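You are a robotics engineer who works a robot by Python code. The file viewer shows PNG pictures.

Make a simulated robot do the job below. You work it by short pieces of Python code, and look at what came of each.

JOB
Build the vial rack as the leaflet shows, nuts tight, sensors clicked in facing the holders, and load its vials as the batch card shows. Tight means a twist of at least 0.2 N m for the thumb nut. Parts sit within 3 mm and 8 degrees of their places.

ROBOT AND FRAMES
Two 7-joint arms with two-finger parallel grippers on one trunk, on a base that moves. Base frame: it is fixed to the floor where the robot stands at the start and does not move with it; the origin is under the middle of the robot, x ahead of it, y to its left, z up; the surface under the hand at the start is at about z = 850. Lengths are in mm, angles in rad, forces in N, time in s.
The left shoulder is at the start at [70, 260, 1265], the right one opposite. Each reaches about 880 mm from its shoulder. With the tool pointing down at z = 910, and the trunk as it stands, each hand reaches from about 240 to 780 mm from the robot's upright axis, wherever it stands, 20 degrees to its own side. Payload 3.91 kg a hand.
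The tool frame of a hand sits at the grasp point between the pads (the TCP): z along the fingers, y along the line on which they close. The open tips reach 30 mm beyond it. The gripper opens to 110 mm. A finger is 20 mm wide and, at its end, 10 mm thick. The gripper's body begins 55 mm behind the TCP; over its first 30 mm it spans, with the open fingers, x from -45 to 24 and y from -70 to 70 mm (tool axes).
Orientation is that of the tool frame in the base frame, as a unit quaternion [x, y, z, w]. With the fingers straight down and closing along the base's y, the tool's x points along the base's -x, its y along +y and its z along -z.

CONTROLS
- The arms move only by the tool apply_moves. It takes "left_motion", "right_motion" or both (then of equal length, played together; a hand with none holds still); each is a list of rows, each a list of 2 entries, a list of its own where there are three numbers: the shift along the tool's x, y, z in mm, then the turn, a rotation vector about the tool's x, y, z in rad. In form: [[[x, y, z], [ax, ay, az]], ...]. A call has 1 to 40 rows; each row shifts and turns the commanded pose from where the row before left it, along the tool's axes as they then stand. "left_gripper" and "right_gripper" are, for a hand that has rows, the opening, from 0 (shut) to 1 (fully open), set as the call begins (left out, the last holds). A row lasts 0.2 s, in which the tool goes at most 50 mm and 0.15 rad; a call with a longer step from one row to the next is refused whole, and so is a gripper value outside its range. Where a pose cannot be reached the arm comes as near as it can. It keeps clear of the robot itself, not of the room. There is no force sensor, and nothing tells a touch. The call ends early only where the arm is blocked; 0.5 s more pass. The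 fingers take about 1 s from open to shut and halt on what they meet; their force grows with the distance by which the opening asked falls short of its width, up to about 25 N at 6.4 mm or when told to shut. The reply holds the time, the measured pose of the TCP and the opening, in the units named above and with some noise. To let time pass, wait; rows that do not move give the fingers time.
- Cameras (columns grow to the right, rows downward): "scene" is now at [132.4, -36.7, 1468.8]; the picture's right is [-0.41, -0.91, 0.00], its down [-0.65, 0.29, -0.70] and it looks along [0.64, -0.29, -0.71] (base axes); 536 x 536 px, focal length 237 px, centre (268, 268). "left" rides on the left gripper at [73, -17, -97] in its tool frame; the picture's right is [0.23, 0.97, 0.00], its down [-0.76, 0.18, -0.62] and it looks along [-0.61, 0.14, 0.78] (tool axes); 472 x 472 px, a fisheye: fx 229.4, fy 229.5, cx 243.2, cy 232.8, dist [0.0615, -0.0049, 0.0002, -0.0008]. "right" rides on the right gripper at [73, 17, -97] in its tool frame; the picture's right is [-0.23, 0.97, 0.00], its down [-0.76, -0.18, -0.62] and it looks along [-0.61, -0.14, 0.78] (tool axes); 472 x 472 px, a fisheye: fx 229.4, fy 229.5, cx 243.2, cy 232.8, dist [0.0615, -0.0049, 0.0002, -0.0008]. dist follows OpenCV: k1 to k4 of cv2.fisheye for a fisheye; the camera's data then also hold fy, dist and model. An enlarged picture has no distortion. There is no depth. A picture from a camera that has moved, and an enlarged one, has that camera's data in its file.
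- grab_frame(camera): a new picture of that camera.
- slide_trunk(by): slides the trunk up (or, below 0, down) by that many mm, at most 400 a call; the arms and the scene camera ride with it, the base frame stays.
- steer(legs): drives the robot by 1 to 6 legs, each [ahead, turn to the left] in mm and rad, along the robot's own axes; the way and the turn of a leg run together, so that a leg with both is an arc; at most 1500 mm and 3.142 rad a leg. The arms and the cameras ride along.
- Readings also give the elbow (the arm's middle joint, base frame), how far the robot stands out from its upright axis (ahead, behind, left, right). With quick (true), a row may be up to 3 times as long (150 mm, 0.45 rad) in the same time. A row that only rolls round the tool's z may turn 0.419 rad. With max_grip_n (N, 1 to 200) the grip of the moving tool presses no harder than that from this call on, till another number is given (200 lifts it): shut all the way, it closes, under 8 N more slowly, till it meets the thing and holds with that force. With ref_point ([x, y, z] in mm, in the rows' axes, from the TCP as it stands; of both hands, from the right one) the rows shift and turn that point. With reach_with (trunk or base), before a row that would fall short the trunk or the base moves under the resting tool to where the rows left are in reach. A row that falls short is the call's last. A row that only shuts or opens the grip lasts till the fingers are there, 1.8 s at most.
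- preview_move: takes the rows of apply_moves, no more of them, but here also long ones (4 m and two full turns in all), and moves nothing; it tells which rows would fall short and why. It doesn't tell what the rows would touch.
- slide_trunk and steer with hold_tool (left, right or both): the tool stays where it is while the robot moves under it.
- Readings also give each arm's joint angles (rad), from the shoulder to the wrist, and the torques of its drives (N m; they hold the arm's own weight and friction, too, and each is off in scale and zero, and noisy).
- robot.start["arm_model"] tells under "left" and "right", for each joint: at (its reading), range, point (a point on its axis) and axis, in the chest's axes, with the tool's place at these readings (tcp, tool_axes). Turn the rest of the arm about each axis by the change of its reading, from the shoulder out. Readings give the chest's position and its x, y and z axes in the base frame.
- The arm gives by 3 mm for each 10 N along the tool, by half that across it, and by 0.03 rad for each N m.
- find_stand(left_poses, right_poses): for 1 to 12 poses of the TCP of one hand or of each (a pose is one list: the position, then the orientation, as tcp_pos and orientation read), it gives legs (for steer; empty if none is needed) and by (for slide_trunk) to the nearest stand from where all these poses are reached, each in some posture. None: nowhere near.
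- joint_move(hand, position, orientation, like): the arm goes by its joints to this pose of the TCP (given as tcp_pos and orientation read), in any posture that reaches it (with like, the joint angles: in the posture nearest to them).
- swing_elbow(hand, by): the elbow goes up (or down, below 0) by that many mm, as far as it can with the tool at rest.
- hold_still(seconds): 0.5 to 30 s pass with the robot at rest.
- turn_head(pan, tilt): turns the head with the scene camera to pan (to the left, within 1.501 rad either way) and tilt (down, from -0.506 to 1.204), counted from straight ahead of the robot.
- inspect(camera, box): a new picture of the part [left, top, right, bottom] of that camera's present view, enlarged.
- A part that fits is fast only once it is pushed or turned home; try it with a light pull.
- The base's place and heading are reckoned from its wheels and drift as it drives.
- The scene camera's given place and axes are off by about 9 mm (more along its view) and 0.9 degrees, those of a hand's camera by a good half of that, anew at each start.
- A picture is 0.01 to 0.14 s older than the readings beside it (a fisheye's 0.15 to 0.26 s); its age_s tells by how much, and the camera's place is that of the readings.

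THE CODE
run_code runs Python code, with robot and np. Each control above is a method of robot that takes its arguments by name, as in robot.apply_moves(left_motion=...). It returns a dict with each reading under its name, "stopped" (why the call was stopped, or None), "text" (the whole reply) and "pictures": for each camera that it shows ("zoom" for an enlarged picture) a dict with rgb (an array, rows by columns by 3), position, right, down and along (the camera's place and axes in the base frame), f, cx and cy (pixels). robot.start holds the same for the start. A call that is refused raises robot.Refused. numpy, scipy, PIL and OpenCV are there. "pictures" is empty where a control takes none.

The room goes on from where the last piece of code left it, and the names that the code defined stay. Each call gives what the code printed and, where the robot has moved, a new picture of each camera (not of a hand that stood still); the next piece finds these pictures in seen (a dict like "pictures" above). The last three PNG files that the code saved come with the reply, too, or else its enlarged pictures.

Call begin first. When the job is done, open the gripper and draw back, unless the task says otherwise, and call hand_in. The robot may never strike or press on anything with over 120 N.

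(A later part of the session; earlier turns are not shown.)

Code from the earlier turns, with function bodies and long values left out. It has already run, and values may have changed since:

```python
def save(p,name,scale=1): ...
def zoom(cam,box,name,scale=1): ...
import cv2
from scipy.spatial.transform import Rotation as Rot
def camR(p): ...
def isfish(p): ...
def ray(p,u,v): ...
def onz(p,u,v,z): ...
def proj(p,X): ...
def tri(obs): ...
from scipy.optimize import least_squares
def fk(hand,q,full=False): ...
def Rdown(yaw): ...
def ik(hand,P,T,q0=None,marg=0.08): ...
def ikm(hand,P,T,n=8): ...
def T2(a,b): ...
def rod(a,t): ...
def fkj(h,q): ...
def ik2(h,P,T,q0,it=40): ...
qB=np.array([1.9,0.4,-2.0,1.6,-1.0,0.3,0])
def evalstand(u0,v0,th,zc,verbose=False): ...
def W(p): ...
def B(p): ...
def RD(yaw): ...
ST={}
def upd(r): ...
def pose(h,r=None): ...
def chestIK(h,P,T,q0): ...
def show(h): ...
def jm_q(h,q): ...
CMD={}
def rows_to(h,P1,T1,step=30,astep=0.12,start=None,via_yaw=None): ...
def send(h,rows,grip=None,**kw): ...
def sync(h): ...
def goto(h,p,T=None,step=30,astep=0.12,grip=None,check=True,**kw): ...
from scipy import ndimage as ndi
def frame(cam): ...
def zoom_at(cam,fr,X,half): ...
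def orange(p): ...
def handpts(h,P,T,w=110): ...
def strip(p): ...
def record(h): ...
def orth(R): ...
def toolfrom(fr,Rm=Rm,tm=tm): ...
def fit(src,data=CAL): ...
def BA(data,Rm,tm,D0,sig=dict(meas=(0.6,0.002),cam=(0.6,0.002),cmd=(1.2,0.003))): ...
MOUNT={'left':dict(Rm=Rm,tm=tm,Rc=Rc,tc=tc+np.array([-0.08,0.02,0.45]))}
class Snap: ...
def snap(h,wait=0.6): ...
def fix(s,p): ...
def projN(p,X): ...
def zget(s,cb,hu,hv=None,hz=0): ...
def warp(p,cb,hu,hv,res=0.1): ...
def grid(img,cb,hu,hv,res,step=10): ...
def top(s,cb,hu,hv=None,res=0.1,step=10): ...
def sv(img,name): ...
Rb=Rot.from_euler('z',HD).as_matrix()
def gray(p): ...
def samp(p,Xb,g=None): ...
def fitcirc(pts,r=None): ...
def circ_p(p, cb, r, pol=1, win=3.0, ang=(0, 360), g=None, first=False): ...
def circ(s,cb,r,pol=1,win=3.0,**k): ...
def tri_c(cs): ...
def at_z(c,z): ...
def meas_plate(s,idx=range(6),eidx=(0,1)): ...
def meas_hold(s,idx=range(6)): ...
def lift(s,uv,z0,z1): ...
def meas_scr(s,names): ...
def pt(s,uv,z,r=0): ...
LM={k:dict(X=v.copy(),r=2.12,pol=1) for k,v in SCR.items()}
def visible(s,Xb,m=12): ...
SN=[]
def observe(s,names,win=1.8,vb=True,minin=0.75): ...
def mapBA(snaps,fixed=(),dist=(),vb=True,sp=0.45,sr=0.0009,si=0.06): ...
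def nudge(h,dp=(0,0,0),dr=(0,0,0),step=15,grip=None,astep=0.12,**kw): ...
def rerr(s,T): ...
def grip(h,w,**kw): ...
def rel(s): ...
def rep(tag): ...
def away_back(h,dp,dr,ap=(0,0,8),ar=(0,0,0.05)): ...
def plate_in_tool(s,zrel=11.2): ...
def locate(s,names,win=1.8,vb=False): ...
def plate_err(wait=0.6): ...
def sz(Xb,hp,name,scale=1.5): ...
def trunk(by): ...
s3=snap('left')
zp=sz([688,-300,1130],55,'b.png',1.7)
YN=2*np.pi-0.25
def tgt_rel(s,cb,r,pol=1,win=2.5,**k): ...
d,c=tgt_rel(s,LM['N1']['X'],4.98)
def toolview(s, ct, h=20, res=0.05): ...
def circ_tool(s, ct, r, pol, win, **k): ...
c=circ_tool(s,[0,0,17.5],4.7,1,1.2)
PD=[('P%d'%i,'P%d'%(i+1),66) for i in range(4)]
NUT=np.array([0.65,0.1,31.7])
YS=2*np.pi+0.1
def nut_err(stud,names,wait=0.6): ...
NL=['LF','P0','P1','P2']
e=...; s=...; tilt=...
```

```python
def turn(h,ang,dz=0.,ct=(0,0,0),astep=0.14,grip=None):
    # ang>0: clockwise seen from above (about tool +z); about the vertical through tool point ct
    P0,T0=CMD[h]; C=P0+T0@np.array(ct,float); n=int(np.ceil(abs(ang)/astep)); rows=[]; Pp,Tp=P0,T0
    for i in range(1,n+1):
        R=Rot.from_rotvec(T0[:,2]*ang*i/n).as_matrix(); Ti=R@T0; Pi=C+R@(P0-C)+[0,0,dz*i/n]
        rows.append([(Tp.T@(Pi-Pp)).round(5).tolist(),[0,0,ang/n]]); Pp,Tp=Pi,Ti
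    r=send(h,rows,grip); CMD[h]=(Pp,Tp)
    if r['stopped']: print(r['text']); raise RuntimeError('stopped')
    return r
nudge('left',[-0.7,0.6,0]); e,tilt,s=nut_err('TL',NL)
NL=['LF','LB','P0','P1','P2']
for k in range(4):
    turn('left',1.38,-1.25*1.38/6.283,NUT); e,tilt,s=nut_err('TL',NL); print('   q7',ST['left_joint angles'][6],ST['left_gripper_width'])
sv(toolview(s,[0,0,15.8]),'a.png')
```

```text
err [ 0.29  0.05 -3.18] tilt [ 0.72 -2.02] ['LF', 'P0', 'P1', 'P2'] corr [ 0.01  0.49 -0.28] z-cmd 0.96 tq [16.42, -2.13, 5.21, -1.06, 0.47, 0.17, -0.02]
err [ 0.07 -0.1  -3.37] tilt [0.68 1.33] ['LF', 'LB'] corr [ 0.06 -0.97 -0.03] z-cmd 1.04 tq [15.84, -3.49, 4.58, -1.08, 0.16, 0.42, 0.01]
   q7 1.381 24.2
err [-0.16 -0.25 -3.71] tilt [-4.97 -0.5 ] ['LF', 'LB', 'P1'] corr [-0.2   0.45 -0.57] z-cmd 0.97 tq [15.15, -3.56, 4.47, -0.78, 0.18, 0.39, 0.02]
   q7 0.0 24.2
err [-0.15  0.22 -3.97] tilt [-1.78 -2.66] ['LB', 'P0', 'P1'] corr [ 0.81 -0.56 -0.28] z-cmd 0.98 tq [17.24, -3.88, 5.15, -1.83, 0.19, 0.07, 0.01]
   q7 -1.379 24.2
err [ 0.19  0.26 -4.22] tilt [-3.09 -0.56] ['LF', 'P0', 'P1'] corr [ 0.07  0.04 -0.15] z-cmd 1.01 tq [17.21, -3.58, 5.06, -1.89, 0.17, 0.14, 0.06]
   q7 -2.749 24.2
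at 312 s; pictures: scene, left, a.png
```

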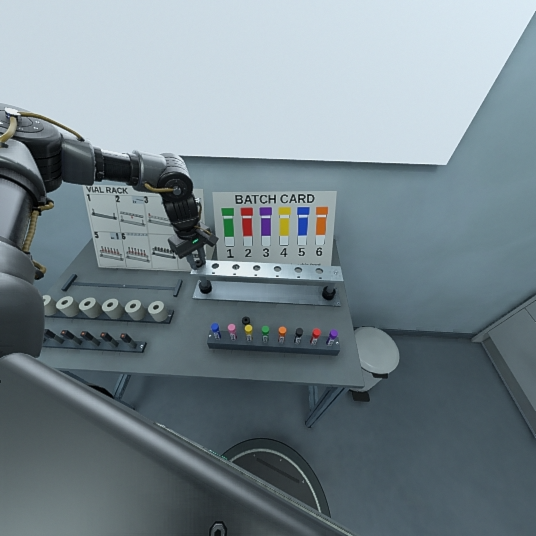

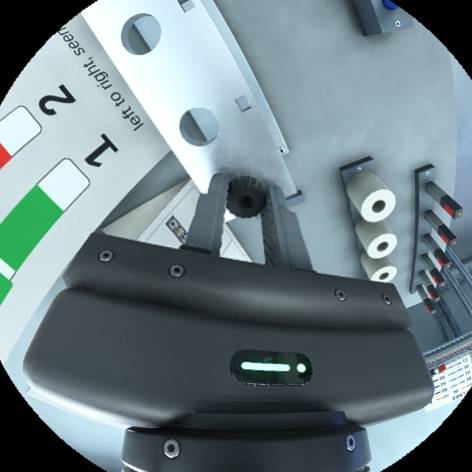

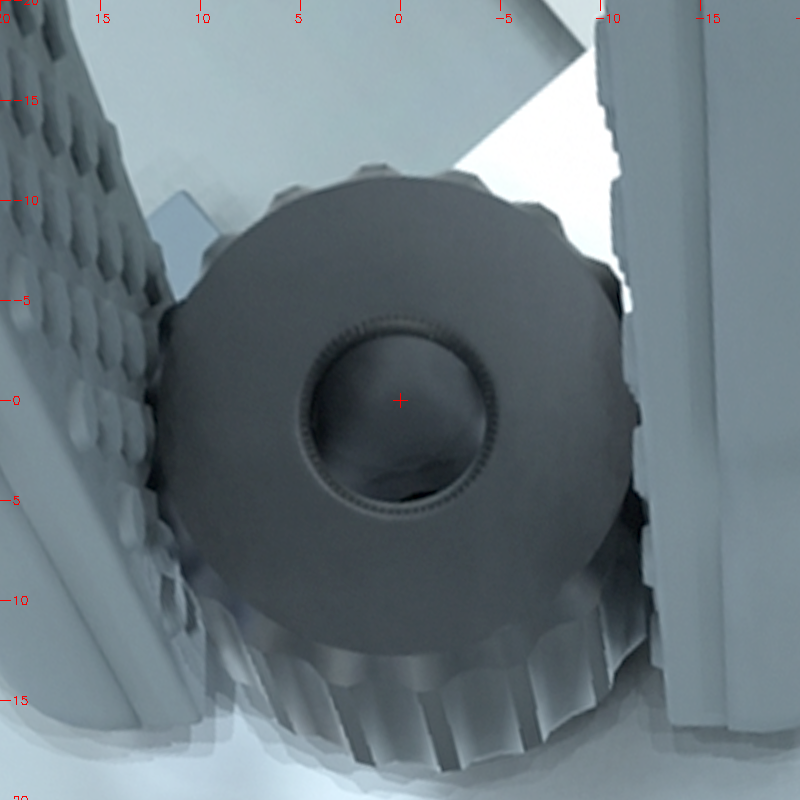

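```python
def tq7(h,n=3):
    v=[]
    for i in range(n): v.append(upd(robot.hold_still(seconds=0.5))[h+'_joint torques'][6])
    return float(np.mean(v))
def regrip(h,back,up=0.):
    grip(h,42); 
    if up: trunk(up)
    turn(h,-back,0,NUT,astep=0.145); return grip(h,0)
print(regrip('left',5.5,1.3)); e,tilt,s=nut_err('TL',NL)
c=circ_tool(s,[0.6,0,16.2],12.05,-1,1.2); print(c['c'],c['r'],c['inl'])
for st in range(3):
    for k in range(4):
        turn('left',1.375,-1.25*1.375/6.283,NUT); t7=tq7('left',1)
        if abs(t7)>0.15: break
    e,tilt,s=nut_err('TL',NL); print('   q7',ST['left_joint angles'][6],ST['left_gripper_width'],t7)
    if abs(t7)>0.15: break
    print(regrip('left',5.5)); 
e,tilt,s=nut_err('TL',NL)
sv(toolview(s,[0,0,16]),'a.png'); sz(LM['TL']['X'],22,'b.png',1.2)
```

```text
24.9
err [ 1.12  0.13 -3.67] tilt [-2.54 -5.05] ['LF', 'P0', 'P1', 'P2'] corr [-0.18 -0.24  0.21] z-cmd 0.26 tq [17.31, -1.29, 5.34, -1.72, 0.06, -0.05, 0.03]
[ 1.78  0.02 16.2 ] 11.974524783887865 0.5333333333333333
err [ 0.58  0.72 -4.56] tilt [-0.6  -1.19] ['LF', 'P0', 'P1'] corr [0.52 0.09 0.16] z-cmd 0.46 tq [18.45, -3.38, 5.48, -1.54, -0.23, 0.29, 0.04]
   q7 -2.759 24.9 0.06
24.6
err [-0.11 -0.17 -5.21] tilt [ 2.52 -2.78] ['LF', 'P0', 'P1'] corr [-0.15  0.33 -0.5 ] z-cmd 0.91 tq [20.06, -2.77, 5.5, -2.43, -0.51, -0.06, 0.01]
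   q7 -2.765 24.6 0.04
24.9
err [-0.3  -0.35 -3.58] tilt [ 1.77 -3.13] ['LF', 'P0', 'P1'] corr [-0.27  0.79  0.46] z-cmd 3.63 tq [19.9, -3.73, 5.97, -2.69, 0.15, -0.15, 0.04]
   q7 -2.763 24.9 0.05
24.3
err [-1.88 -0.1  -3.18] tilt [-1.11 -2.88] ['LF', 'P0', 'P1', 'P2'] corr [ 0.19  0.35 -0.05] z-cmd 4.03 tq [17.6, -1.87, 5.62, -1.88, 0.14, -0.18, 0.05]
at 392 s; pictures: scene, left, a.png, b.png
```

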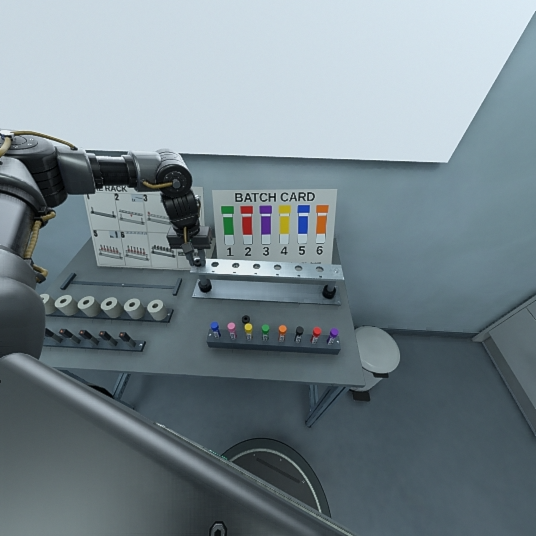

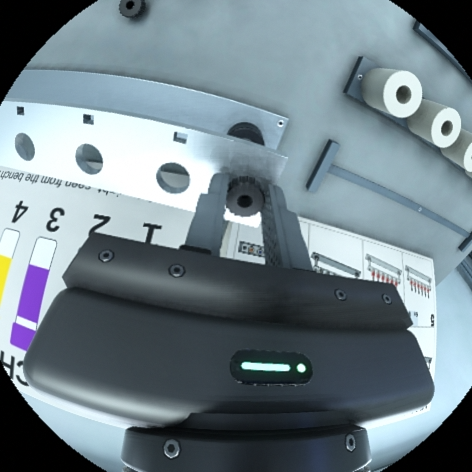

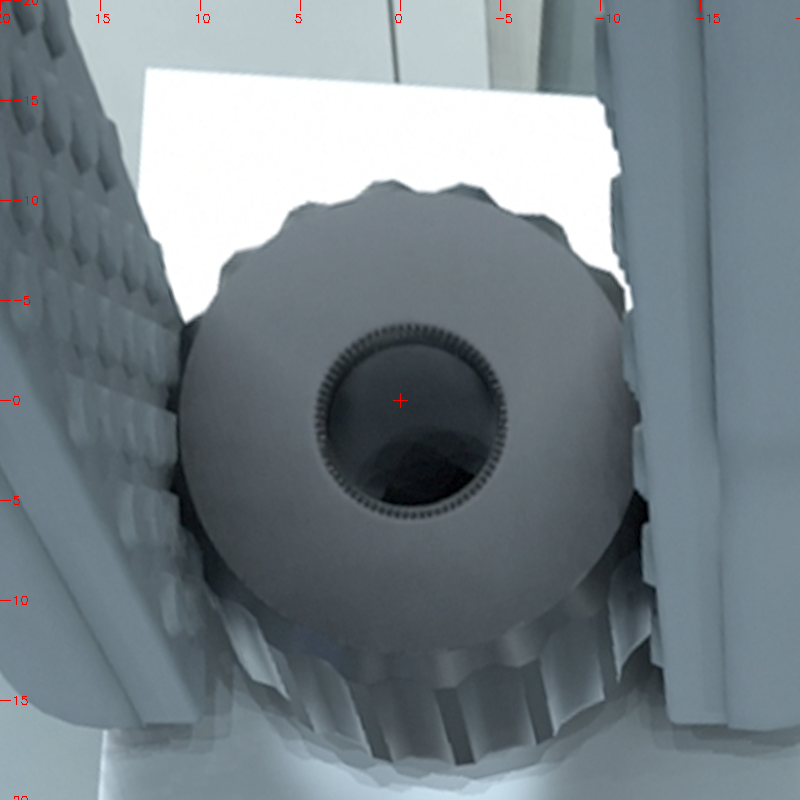

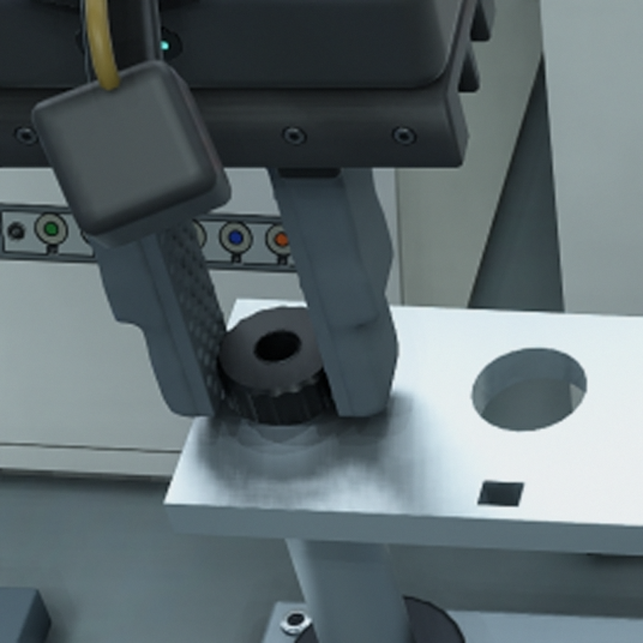

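```python
def centre_on(stud,names,z,tol=0.5,n=6):
    for it in range(n):
        s=snap('left'); locate(s,names); t=np.r_[LM[stud]['X'][:2],z]; e=s.Pb+s.Tb@[0,0,20]-(t-[0,0,20]); tilt=np.cross(s.Tb[:,2],[0,0,-1.])
        print('  centre',e,tilt[:2]*1000,list(s.obs))
        if np.hypot(*e[:2])<tol and abs(e[2])<0.7: break
        nudge('left',-0.85*e,[tilt[0]*(abs(tilt[0])>0.005),tilt[1]*(abs(tilt[1])>0.005),0])
    return s
def nut_top(s,stud):
    # height of the nut's top from the ray through its centre and the known stud axis
    o=s.Pb+s.Tb@MOUNT['left']['tc']; best=None
    for zt in (15.5,17,18.5,20):
        X=s.Tb.T@(np.r_[LM[stud]['X'][:2],s.Pb[2]-zt]-s.Pb); c=circ_tool(s,X,12.05,-1,1.0)
        if best is None or c['inl']>best['inl']: best=c
    d=s.Tb@(best['c']-best['o']); k=((LM[stud]['X']-o)[:2]@d[:2])/(d[:2]@d[:2]); return o[2]+k*d[2],best['r']*k,best['inl']
grip('left',42)
s=centre_on('TL',NL,1010.0); print('nut top',nut_top(s,'TL'))
print(grip('left',0)); t0_=tq7('left',4); print('tq0',t0_)
NUT=np.array([0,0,31.7]); tot=0
for k in range(20):
    a=0.4 if k<6 else 0.2
    turn('left',a,-1.25*a/6.283,NUT); tot+=a; t7=tq7('left',2); print(round(tot,2),round(t7,3),ST['left_joint angles'][6],ST['left_gripper_width'])
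    if abs(t7-t0_)>0.12 or ST['left_joint angles'][6]<-2.6: break
s=snap('left'); locate(s,NL); print('nut top',nut_top(s,'TL'),s.Pb); sv(toolview(s,[0,0,16]),'a.png')
```

```text
centre [-0.91 -0.2   4.19] [-1.04 -2.96] ['LF', 'P0', 'P1', 'P2']
  centre [-0.02  0.73  1.07] [-1.21 -2.92] ['LF', 'P0', 'P1', 'P2']
  centre [ 0.21 -0.24 -0.1 ] [-1.28 -2.46] ['LF', 'P0', 'P1', 'P2']
nut top (np.float64(994.4109590692035), np.float64(12.013219871185582), 0.6555555555555556)
24.7
tq0 0.035
0.4 0.07 2.288 24.7
0.8 0.055 1.897 24.7
1.2 0.035 1.508 24.7
1.6 -0.02 1.129 24.7
2.0 0.005 0.717 24.7
2.4 0.04 0.328 24.7
2.6 -0.005 0.119 24.7
2.8 -0.005 -0.075 24.7
3.0 -0.035 -0.271 24.7
3.2 -0.05 -0.487 24.7
3.4 -0.04 -0.682 24.7
3.6 -0.12 -0.873 24.7
nut top (np.float64(990.9025690495804), np.float64(11.808707967321004), 0.4444444444444444) [ 778.3  -135.17 1009.21]
at 421 s; pictures: scene, left, a.png
```

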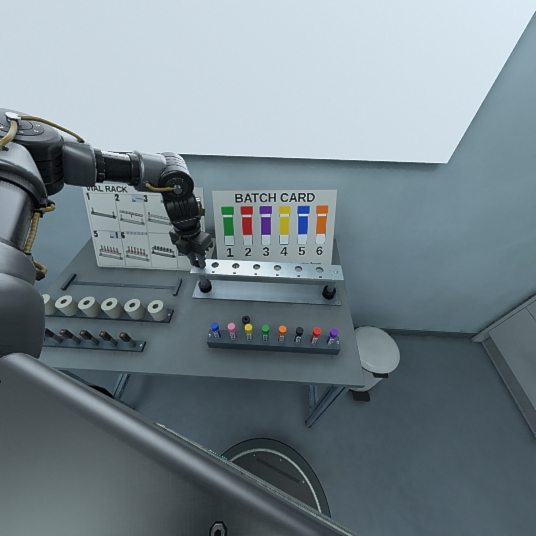

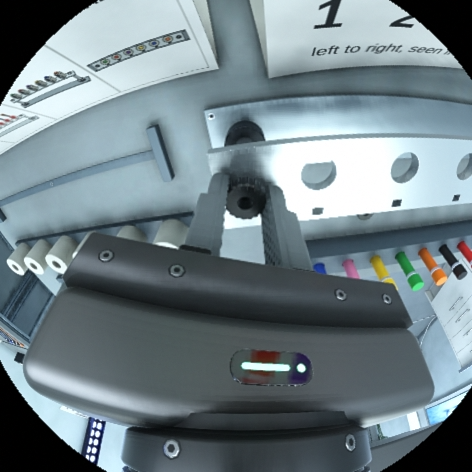

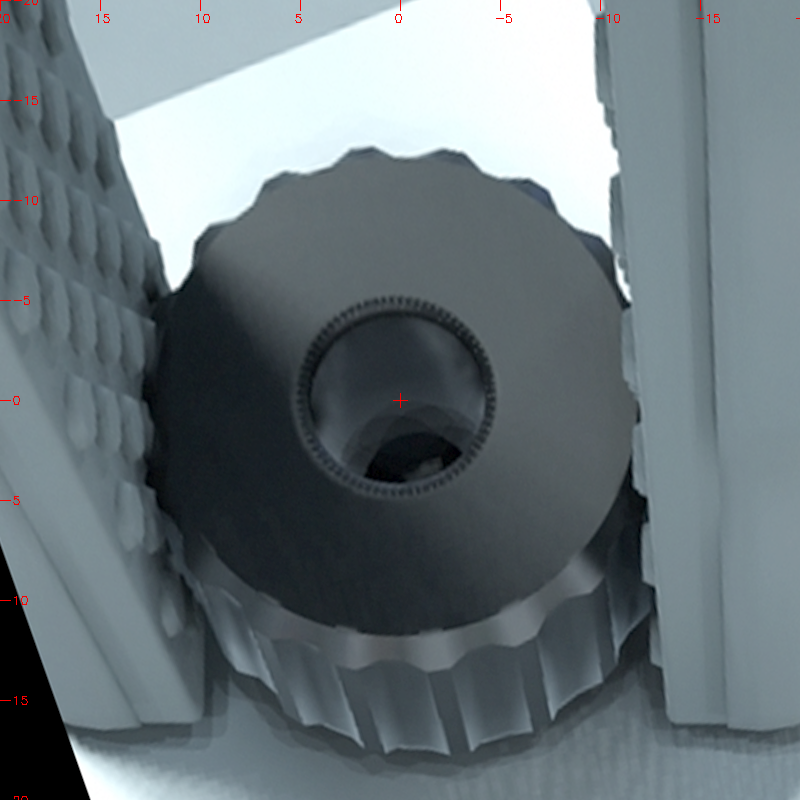

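```python
def knurl(s,c0=(0,0.1,15.6)):
    Pb=B(s.P);Tb=Rb.T@s.T; zz=zget(s,Pb+Tb@np.array(c0,float),17); v=Snap(); v.h=s.h; v.P=np.zeros(3); v.T=Rb; p=fix(v,zz)
    th=np.radians(np.arange(135,225,0.5)); X=np.stack([c0[0]+0.5+12.9*np.cos(th),c0[1]+12.9*np.sin(th),np.full_like(th,c0[2]+1)],-1)
    g=samp(p,X); g=g-g.mean(); return np.degrees(np.angle((g*np.hanning(len(g))*np.exp(-18j*th)).sum()))/18
print('knurl',knurl(s))
for k in range(12):
    turn('left',0.07,0,NUT); t7=tq7('left',3); s=snap('left',0)
    print(k,round(t7,3),ST['left_joint angles'][6],ST['left_gripper_width'],'knurl %.2f'%knurl(s))
    if t7-t0_<-0.42: break
sv(toolview(s,[0,0,16]),'a.png')
```

```text
knurl -0.8603115436010094
0 -0.037 -0.942 24.7 knurl -1.38
1 -0.093 -1.014 24.7 knurl 9.67
2 -0.083 -1.077 24.7 knurl 9.09
3 -0.117 -1.145 24.7 knurl -9.50
4 -0.047 -1.218 24.7 knurl -1.24
5 -0.087 -1.286 24.4 knurl 0.79
6 -0.093 -1.356 24.9 knurl 0.74
7 -0.083 -1.424 24.9 knurl 1.67
8 -0.087 -1.508 24.9 knurl 0.44
9 -0.15 -1.583 24.9 knurl 2.02
10 -0.12 -1.649 24.2 knurl 5.28
11 -0.093 -1.717 24.8 knurl 2.74
at 446 s; pictures: scene, left, a.png
```

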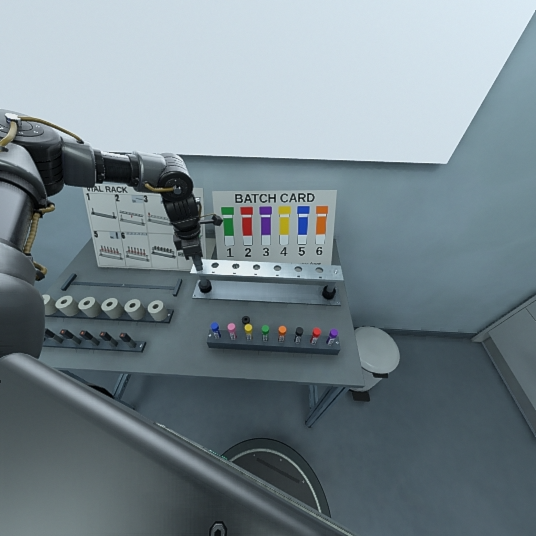

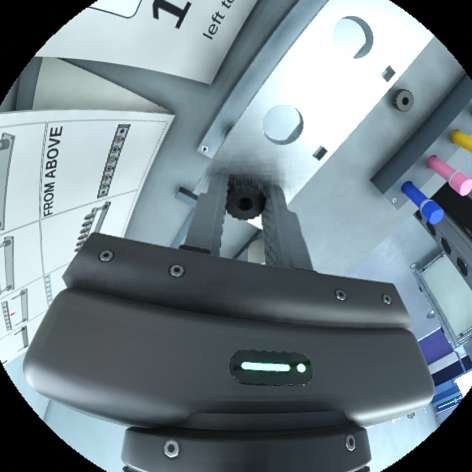

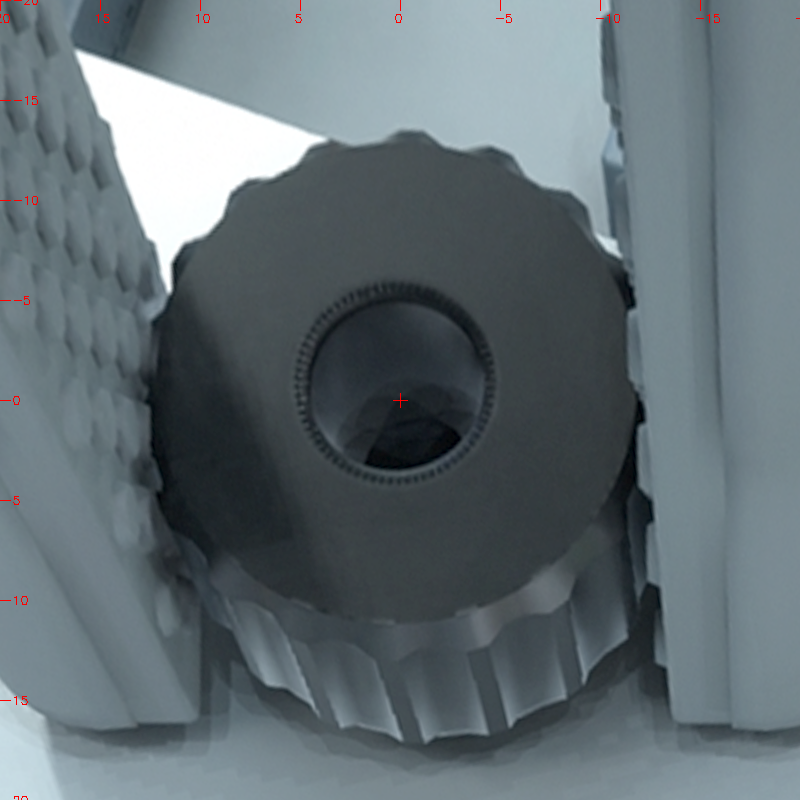

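```python
for k in range(3):
    r=turn('left',0.15,0,NUT,astep=0.15); v=[r['left_joint torques'][6]]+[upd(robot.hold_still(seconds=0.5))['left_joint torques'][6] for i in range(5)]
    print(v,ST['left_joint angles'][6],ST['left_gripper_width'],ST['left_joint torques'])
print(r['text'])
grip('left',42)
print('open',[upd(robot.hold_still(seconds=0.5))['left_joint torques'][6] for i in range(8)],ST['left_joint angles'][6],ST['left_joint torques'])
for a in (0.15,0.15,-0.15,-0.15):
    r=turn('left',a,0,NUT,astep=0.15); v=[r['left_joint torques'][6]]+[upd(robot.hold_still(seconds=0.5))['left_joint torques'][6] for i in range(5)]
    print('free',a,v,np.mean(v))
s=snap('left'); sv(toolview(s,[0,0,16]),'a.png')
```

```text
[-0.13, -0.05, -0.09, -0.07, -0.05, -0.08] -1.861 24.8 [20.16, -3.38, 6.03, -2.82, 0.27, -0.35, -0.08]
[-0.16, -0.16, 0.01, -0.08, 0.06, -0.09] -2.012 24.3 [19.46, -2.92, 5.84, -3.06, 0.33, -0.1, -0.09]
[-0.29, -0.15, -0.09, -0.08, -0.08, -0.1] -2.166 24.3 [18.67, -3.0, 5.88, -2.15, 0.34, -0.03, -0.1]
time: 453.5
left_tcp_pos: [712.3, -338.3, 1010.3]
left_orientation: [-0.565, 0.825, 0.003, -0.002]
left_gripper_width: 24.3
left_joint angles: [1.785, 0.873, -2.171, 1.63, -1.133, 0.12, -2.159]
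left_joint torques: [18.47, -3.9, 5.22, -2.35, 0.13, -0.12, -0.29]
left_elbow: [621.1, -140.5, 1373.0]
right_tcp_pos: [158.2, -1011.6, 1296.9]
right_orientation: [0.301, 0.954, 0.001, 0.0]
right_gripper_width: 109.7
right_joint angles: [-0.326, 2.527, 0.229, 1.885, -0.967, 0.745, 2.409]
right_joint torques: [11.24, 10.76, 5.03, -5.81, 0.19, -0.17, 0.14]
right_elbow: [-66.4, -891.0, 1621.9]
left joints allow a turn about the tool's z of: [0.873, -5.236]
trunk travel left (down, up): [-847.0, 93.0]
robot x, y, heading: [42.0, -393.8, -0.607]
stands out: [579.0, 284.0, 615.0, 552.0]
chest position: [43.2, -392.0, 1332.2]
chest axes: [[0.8192, -0.5735, -0.0001], [0.5735, 0.8192, -0.0001], [0.0002, 0.0, 1.0]]
head pan, tilt: [0.401, 0.852]
open [0.02, 0.01, 0.02, 0.03, 0.0, 0.02, 0.03, 0.01] -2.168 [17.3, -3.23, 5.14, -1.73, 0.11, 0.12, 0.01]
free 0.15 [0.0, 0.03, 0.02, 0.02, 0.02, 0.0] 0.015000000000000001
free 0.15 [0.04, 0.05, 0.02, 0.02, 0.01, 0.01] 0.025000000000000005
free -0.15 [0.04, -0.02, 0.03, 0.02, 0.01, 0.02] 0.016666666666666666
free -0.15 [-0.04, 0.01, 0.03, 0.04, 0.03, 0.03] 0.016666666666666666
at 475 s; pictures: scene, left, a.png
```

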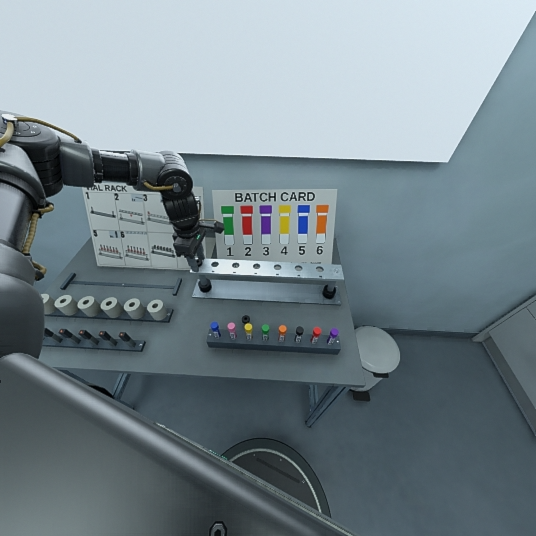

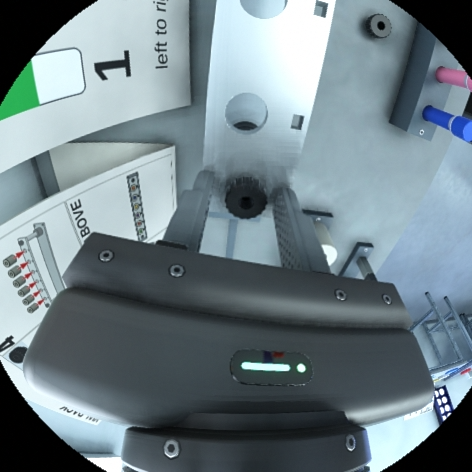

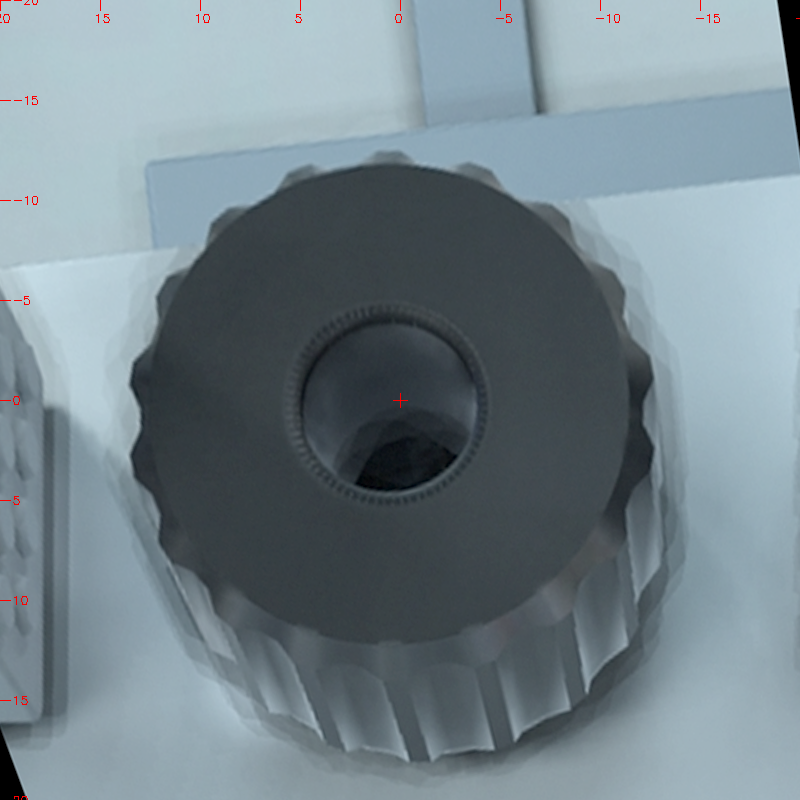

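```python
def knurl_world(s,stud,names):
    locate(s,names); X=np.r_[LM[stud]['X'][:2],993.7]; ct=s.Tb.T@(X-s.Pb)
    zz=zget(s,B(s.P)+Rb.T@s.T@ct,17); v=Snap(); v.h=s.h; v.P=np.zeros(3); v.T=Rb; p=fix(v,zz)
    c=circ_p(p,ct,12.05,-1,0.8)['c']
    th=np.radians(np.arange(110,250,0.25)); out=[]
    for rr_ in (12.6,12.8):
        Xs=np.stack([c[0]+rr_*np.cos(th),c[1]+rr_*np.sin(th),np.full_like(th,c[2]+1.2)],-1)
        g=samp(p,Xs); g=-(g-g.mean()); out.append((g*np.hanning(len(g))*np.exp(18j*th)).sum())
    a=np.angle(sum(out))/18; d=s.Tb@[np.cos(a),np.sin(a),0]
    return np.degrees(np.arctan2(d[1],d[0]))%20,c
print(knurl_world(s,'TL',NL))
turn('left',-1.0,0,NUT); s=snap('left'); print(knurl_world(s,'TL',NL))
for rep_ in range(3):
    grip('left',0); v=[]
    for a in (0.29,0.29,0.29):
        r=turn('left',a,0,NUT,astep=0.148); v.append(r['left_joint torques'][6])
    grip('left',42); turn('left',-0.87,0,NUT); s=snap('left'); print(v,knurl_world(s,'TL',NL),s.Pb)
sv(toolview(s,[0,0,16]),'a.png')
```

```text
(np.float64(8.429054918052458), array([ 0.69,  0.59, 15.97]))
(np.float64(4.5587580503919085), array([-1.17,  1.05, 16.4 ]))
[-0.08, -0.29, -0.13] (np.float64(1.1965153283783252), array([-0.89,  0.73, 15.75])) [ 779.58 -135.23 1009.45]
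[-0.24, -0.22, -0.11] (np.float64(13.43171575146225), array([-0.54,  0.35, 15.19])) [ 779.03 -135.24 1008.89]
[-0.17, -0.1, -0.21] (np.float64(13.81936145741274), array([-0.48,  0.88, 16.65])) [ 779.42 -134.41 1010.35]
at 498 s; pictures: scene, left, a.png
```

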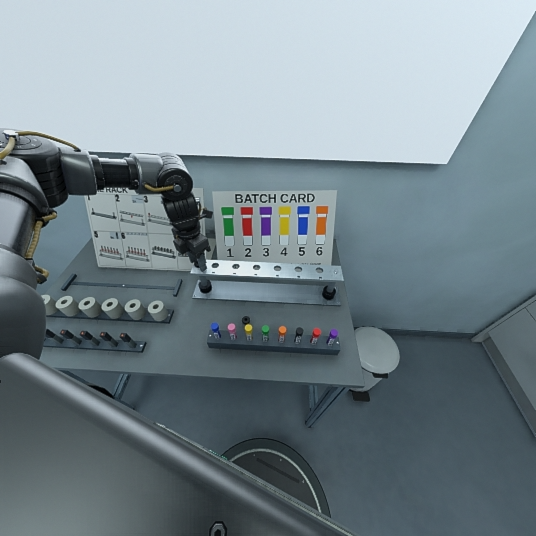

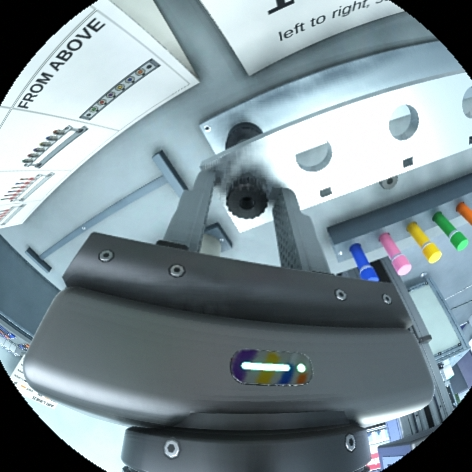

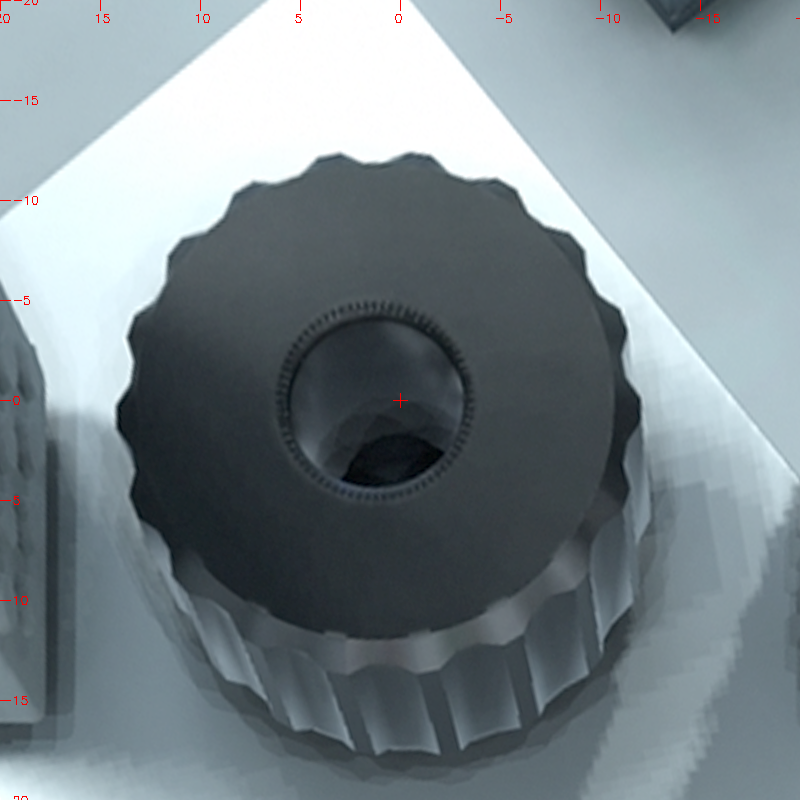

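```python
def knurl_world(s,stud,names):
    locate(s,names); X=np.r_[LM[stud]['X'][:2],992.7]; c=s.Tb.T@(X-s.Pb)
    zz=zget(s,B(s.P)+Rb.T@s.T@c,17); v=Snap(); v.h=s.h; v.P=np.zeros(3); v.T=Rb; p=fix(v,zz); g=gray(p)
    th=np.radians(np.arange(100,255,0.5)); rs=np.arange(11.6,14.6,0.02)
    for it in range(3):
        Xs=np.stack([c[0]+np.outer(np.cos(th),rs),c[1]+np.outer(np.sin(th),rs),np.full((len(th),len(rs)),c[2])],-1)
        r_=rs[ndi.gaussian_filter1d(samp(p,Xs,g),5,axis=1,order=1).argmax(1)]
        A=np.c_[np.ones_like(th),np.cos(th),np.sin(th),np.cos(18*th),np.sin(18*th)]
        x=least_squares(lambda x:A@x-r_,np.linalg.lstsq(A,r_,rcond=None)[0],loss='cauchy',f_scale=0.1).x
        c=c+[x[1],x[2],0]
    a=np.arctan2(x[4],x[3])/18; d=s.Tb@[np.cos(a),np.sin(a),0]
    return round(float(np.degrees(np.arctan2(d[1],d[0]))%20),2),round(float(x[0]),2),round(float(np.hypot(x[3],x[4])),2)
print(knurl_world(s,'TL',NL))
turn('left',-0.6,0,NUT); s=snap('left'); print('no touch',knurl_world(s,'TL',NL))
s=centre_on('TL',NL,1009.2); print('no touch',knurl_world(s,'TL',NL))
for rep_ in range(3):
    grip('left',0); v=[]
    for a in (0.29,0.29,0.29):
        r=turn('left',a,0,NUT,astep=0.148); v.append(r['left_joint torques'][6])
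    grip('left',42); turn('left',-0.87,0,NUT); s=snap('left'); print(v,knurl_world(s,'TL',NL),s.Pb)
sv(toolview(s,[0,0,16]),'a.png')
```

```text
Traceback (most recent call last):
  File "code60", line 14, in <module>
    print(knurl_world(s,'TL',NL))
          ~~~~~~~~~~~^^^^^^^^^^^
  File "code60", line 3, in knurl_world
    locate(s,names); X=np.r_[LM[stud]['X'][:2],992.7]; c=s.Tb.T@(X-s.Pb)
    ~~~~~~^^^^^^^^^
  File "code41", line 3, in locate
    observe(s,names,win=win,vb=vb,minin=0.7); SN.remove(s)
                                              ~~~~~~~~~^^^
ValueError: list.remove(x): x not in list
at 498 s; pictures: 1496_zoom.png, 1497_zoom.png, 1498_zoom.png
```

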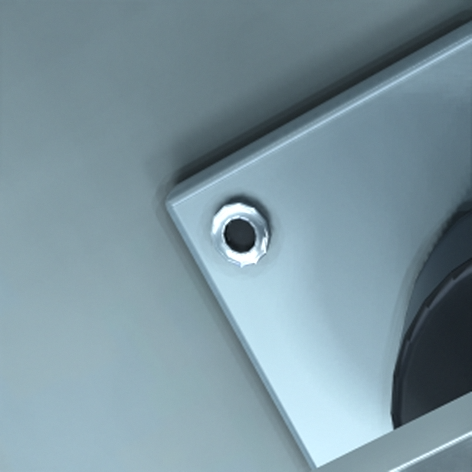

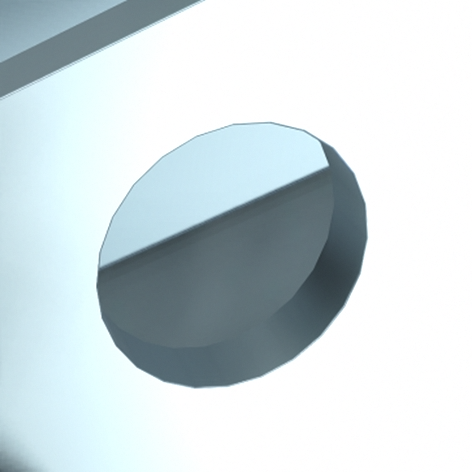

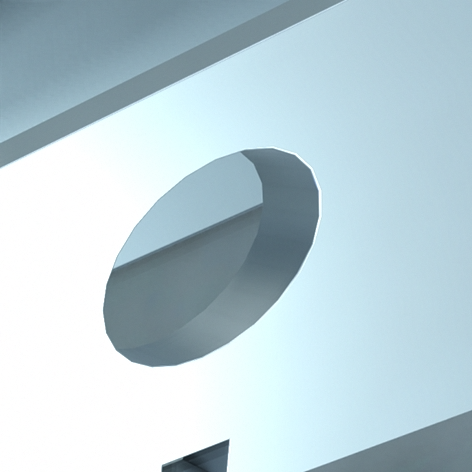

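```python
def locate(s,names,win=1.8,vb=False):
    if hasattr(s,'Pb'): return s
    observe(s,names,win=win,vb=vb,minin=0.7)
    if s in SN: SN.remove(s)
    mapBA([s],fixed=list(LM),vb=False); return s
print(knurl_world(s,'TL',NL))
turn('left',-0.6,0,NUT); s=snap('left'); print('no touch',knurl_world(s,'TL',NL))
s=centre_on('TL',NL,1009.2); print('no touch',knurl_world(s,'TL',NL))
for rep_ in range(3):
    grip('left',0); v=[]
    for a in (0.29,0.29,0.29):
        r=turn('left',a,0,NUT,astep=0.148); v.append(r['left_joint torques'][6])
    grip('left',42); turn('left',-0.87,0,NUT); s=snap('left'); print(v,knurl_world(s,'TL',NL),s.Pb)
sv(toolview(s,[0,0,16]),'a.png')
```

```text
(11.75, 12.99, 0.37)
no touch (11.92, 13.02, 0.35)
  centre [1.83 0.01 0.57] [ 0.93 -3.02] ['LF', 'LB', 'P0', 'P1', 'P2']
  centre [ 0.07 -0.12  0.37] [ 0.97 -3.24] ['LF', 'LB', 'P0', 'P1', 'P2']
no touch (11.86, 13.0, 0.35)
[-0.26, -0.18, -0.28] (10.24, 12.99, 0.36) [ 777.08 -135.28 1009.27]
[-0.33, -0.02, -0.29] (8.56, 12.98, 0.36) [ 779.24 -135.57 1012.54]
[-0.19, -0.17, -0.33] (6.92, 12.98, 0.36) [ 777.98 -134.53 1008.79]
at 524 s; pictures: scene, left, a.png
```

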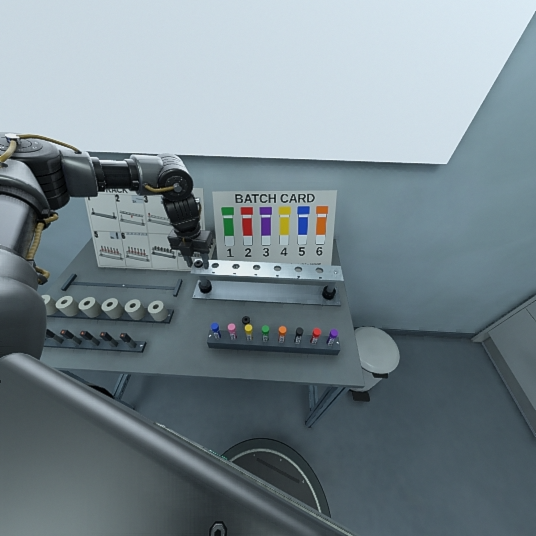

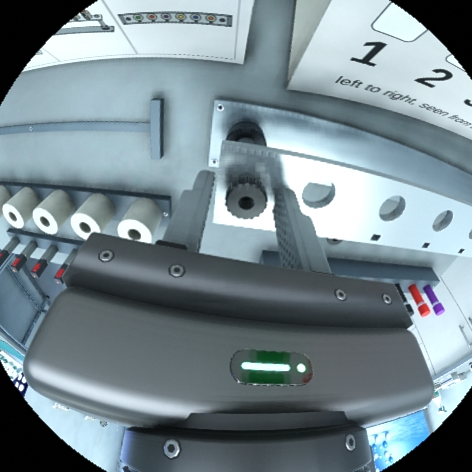

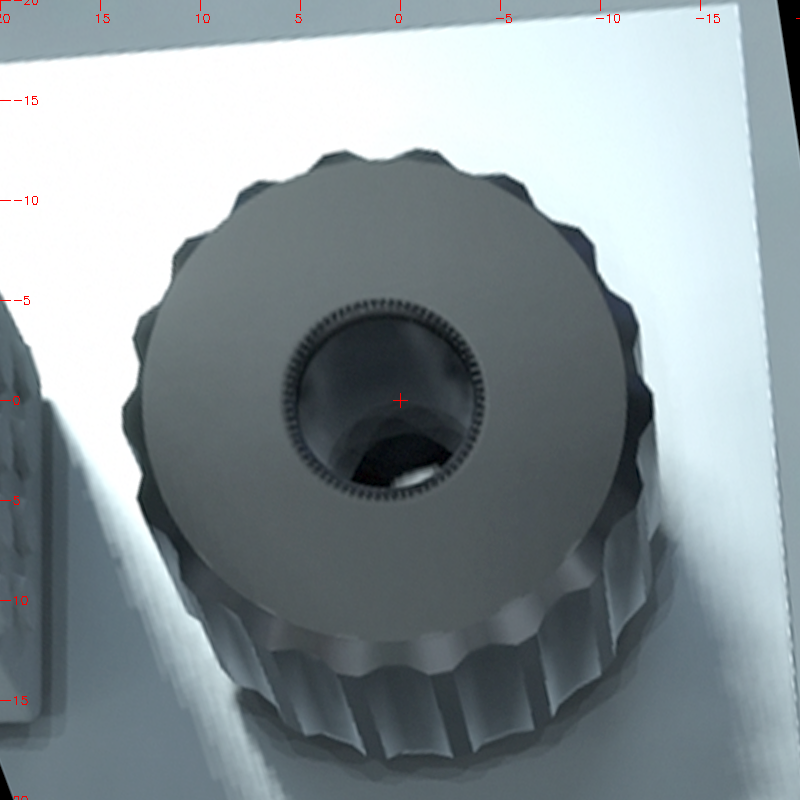

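```python
nudge('left',[0,0,50],step=15); show('left'); print(ST['chest position'],ST['trunk travel left (down, up)'])
q=np.array(ST['left_joint angles'])
cz=ST['chest position'][2]
for zc in (1260,1290,1320,1350):
    for p_ in ([778.7,-565,1010],[778.7,-565,1050],[661,-291,883]):
        qq,e,mg=chestIK('left',W(np.array(p_)+[0,0,cz-zc]),RD(np.pi),qB); print(zc,p_,qq,round(e,1),round(mg,2))
```

```text
left bench [ 777.94 -136.56 1060.8 ] ypr [3.058, -0.004, -0.001] w 42.4 q [ 1.85  0.9  -2.07  1.67 -1.27  0.14 -0.57] t 525.5
[43.3, -392.5, 1335.2] [-849.0, 91.0]
1260 [778.7, -565, 1010] [ 1.78 -0.3  -2.48  0.68 -1.    0.86 -0.09] 0.0 0.08
1260 [778.7, -565, 1050] [ 1.86 -0.3  -2.5   0.71 -1.    0.93 -0.07] 0.0 0.06
1260 [661, -291, 883] [ 1.63  0.56 -2.11  1.94 -1.08 -0.13  0.1 ] 0.0 0.39
1290 [778.7, -565, 1010] [ 1.72 -0.31 -2.49  0.64 -0.98  0.83 -0.09] 0.0 0.07
1290 [778.7, -565, 1050] [ 1.8  -0.3  -2.49  0.69 -1.    0.87 -0.08] 0.0 0.08
1290 [661, -291, 883] [ 1.54  0.56 -2.09  1.88 -1.07 -0.18  0.05] 0.0 0.4
1320 [778.7, -565, 1010] [ 1.65 -0.32 -2.52  0.6  -0.94  0.82 -0.08] 0.0 0.04
1320 [778.7, -565, 1050] [ 1.74 -0.3  -2.49  0.65 -0.99  0.84 -0.09] 0.0 0.08
1320 [661, -291, 883] [ 1.46  0.56 -2.06  1.81 -1.05 -0.22 -0.01] 0.0 0.41
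1350 [778.7, -565, 1010] [ 1.59 -0.33 -2.58  0.55 -0.88  0.82 -0.05] 0.0 -0.02
1350 [778.7, -565, 1050] [ 1.67 -0.31 -2.51  0.61 -0.96  0.82 -0.08] 0.0 0.05
1350 [661, -291, 883] [ 1.37  0.55 -2.03  1.74 -1.04 -0.26 -0.07] 0.0 0.43
at 526 s; pictures: scene, left
```

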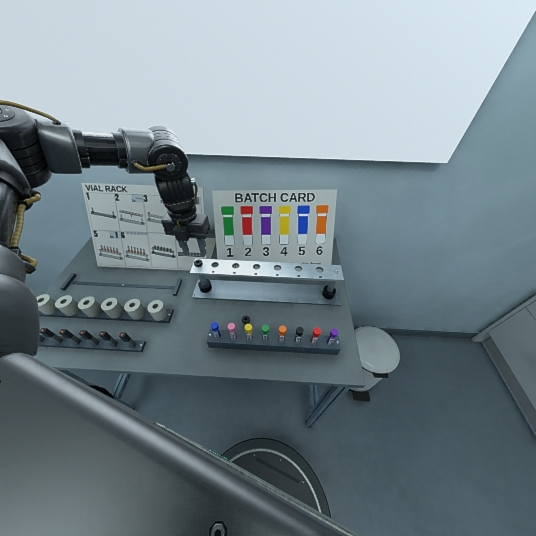

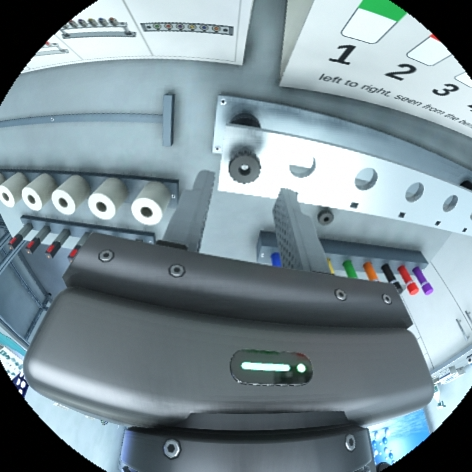

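```python
goto('left',[760,-250,1100],RD(1.25*np.pi))
trunk(-35); sync_off=None
SNP=[]
PN=['P%d'%i for i in range(6)]
ALL=['LF','LB','RF','RB','N2','TR']+PN
for p_,yaw in (([750,-270,1065],1.5*np.pi),([750,-400,1065],1.5*np.pi),([760,-500,1060],1.7*np.pi),([775,-562,1050],1.9*np.pi),([775,-562,1050],1.5*np.pi),([765,-555,1050],1.1*np.pi),([740,-420,1065],np.pi)):
    goto('left',p_,RD(yaw)); s=snap('left'); observe(s,ALL,vb=False); SNP.append(s); print(list(s.obs),ST['left_joint angles'],ST['chest position'][2])
# drop the plate observations made before the left nut was clamped
for s_ in SN:
    if s_ not in SNP:
        for k in PN: s_.obs.pop(k,None)
DIST=[('TL','TR',430),('LF','RF',494),('LB','RB',494),('LF','LB',64),('RF','RB',64)]
PD=[('P%d'%i,'P%d'%(i+1),66) for i in range(5)]
mapBA(SN,dist=DIST+PD,vb=False)
for k in LM: print(k,LM[k]['X'])
save(s.fr,'a.png',0.3)
```

```text
['N2', 'P0', 'P1', 'P3'] [1.904, 0.634, -2.037, 1.756, -1.264, 0.213, 1.415] 1306.2
['RF', 'N2', 'P2', 'P3', 'P5'] [1.854, 0.312, -1.991, 1.508, -1.255, 0.286, 1.508] 1305.6
['RF', 'TR', 'P2', 'P3', 'P4', 'P5'] [1.799, 0.017, -2.028, 1.114, -1.258, 0.401, 2.065] 1307.7
['RF', 'TR', 'P3', 'P4', 'P5'] [1.745, -0.274, -2.271, 0.625, -1.23, 0.695, 2.539] 1301.8
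['P4', 'P5'] [1.801, -0.251, -2.375, 0.77, -1.052, 0.752, 1.463] 1304.3
['RB', 'P3', 'P4'] [1.824, -0.199, -2.3, 0.888, -1.07, 0.668, 0.239] 1303.2
['RB', 'N2', 'P0', 'P1', 'P2', 'P3', 'P4', 'P5'] [1.974, 0.213, -2.208, 1.55, -1.03, 0.4, 0.075] 1303.2
LB [ 810.25 -103.12  859.99]
LF [ 746.25 -103.17  859.99]
RB [ 810.57 -597.12  859.99]
RF [ 746.57 -597.17  859.99]
N1 [ 687.79 -226.2   866.14]
N2 [ 661.2  -290.76  866.08]
TL [ 778.28 -135.13  986.03]
TR [ 778.6  -565.13  986.03]
VL [ 585.4 -193.1  885. ]
VR [ 585.7 -568.   885. ]
P0 [ 784.95 -185.07  977.96]
P1 [ 785.05 -251.07  977.97]
P2 [ 785.16 -317.07  977.97]
P3 [ 785.23 -383.07  977.96]
P4 [ 785.31 -449.07  977.96]
P5 [ 785.4  -515.07  977.97]
at 548 s; pictures: scene, right, left, a.png
```

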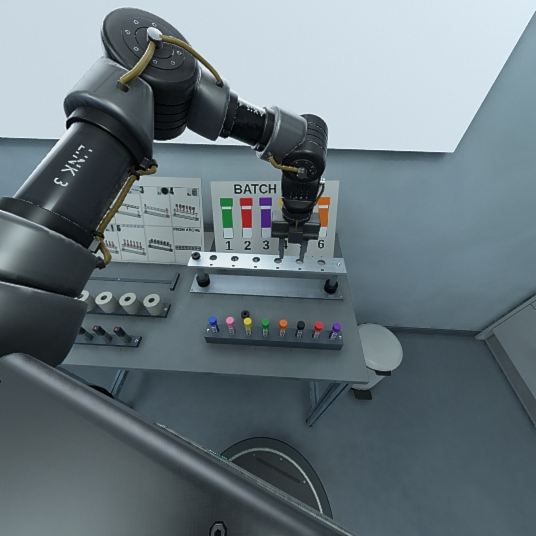

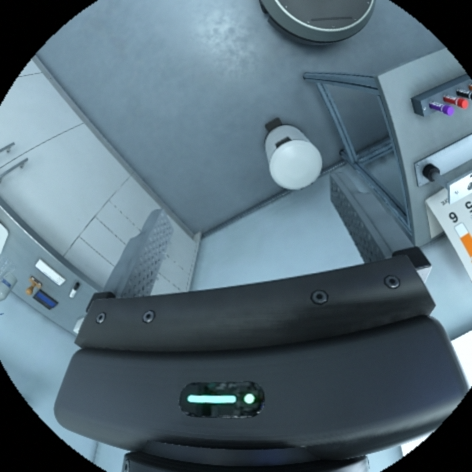

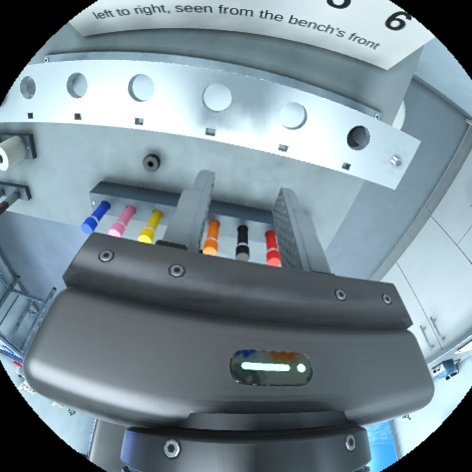

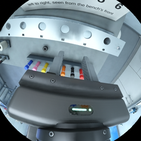

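```python
def on_tool_y(zp,s,u,v,y):
    d=s.T.T@ray(zp,u/1.7,v/1.7); o=s.T.T@(zp['position']-s.P); return o+d*(y-o[1])/d[1]
print('cam low',on_tool_y(zp,s3,131,453,-28),'cam out',on_tool_y(zp,s3,72,400,-28),'fingertip',on_tool_y(zp,s3,435,781,-35))
goto('left',[680,-330,1060],RD(1.4*np.pi))
goto('left',[661,-291,1030],RD(2*np.pi-0.6)); show('left')
goto('left',[661,-291,935],RD(2*np.pi-0.55),step=15); show('left')
YN=2*np.pi-0.33
goto('left',[661,-291,925],RD(YN),step=15); show('left')
s=snap('left'); d,c=tgt_rel(s,LM['N2']['X'],4.98); print(d,c['r'],c['inl'],rerr(s,RD(YN))*1000)
nudge('left',[d[0],d[1],d[2]+35],step=10)
s=snap('left'); d,c=tgt_rel(s,LM['N2']['X'],4.98); print(d,c['r'],c['inl'],rerr(s,RD(YN))*1000); show('left')
sz([640,-290,950],35,'b.png',1.5)
```

```text
cam low [ 88.13 -28.   -81.25] cam out [ 101.9  -28.  -100.1] fingertip [  6.07 -35.    52.36]
left bench [ 659.72 -286.59 1036.7 ] ypr [-0.61, -0.006, 0.001] w 42.4 q [ 1.84  0.62 -2.    2.09 -1.23  0.05  2.73] t 553.6
left bench [ 661.53 -287.85  940.5 ] ypr [-0.567, 0.0, 0.0] w 42.4 q [ 1.64  0.59 -2.07  1.96 -1.12 -0.12  2.68] t 555.6
left bench [ 662.18 -286.84  930.9 ] ypr [-0.35, 0.001, 0.002] w 42.4 q [ 1.61  0.59 -2.05  1.95 -1.13 -0.14  2.88] t 556.3
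[ -0.59  -4.4  -64.86] 5.003649277980788 0.9555555555555556 [-1.83  0.28 21.28]
[  1.    -0.86 -34.57] 4.7559214126563285 0.7 [-0.84  1.42 14.03]
left bench [ 660.1  -289.81  901.4 ] ypr [-0.345, -0.002, 0.001] w 42.4 q [ 1.54  0.57 -2.07  1.89 -1.09 -0.18  2.85] t 558.7
at 559 s; pictures: scene, left, b.png
```

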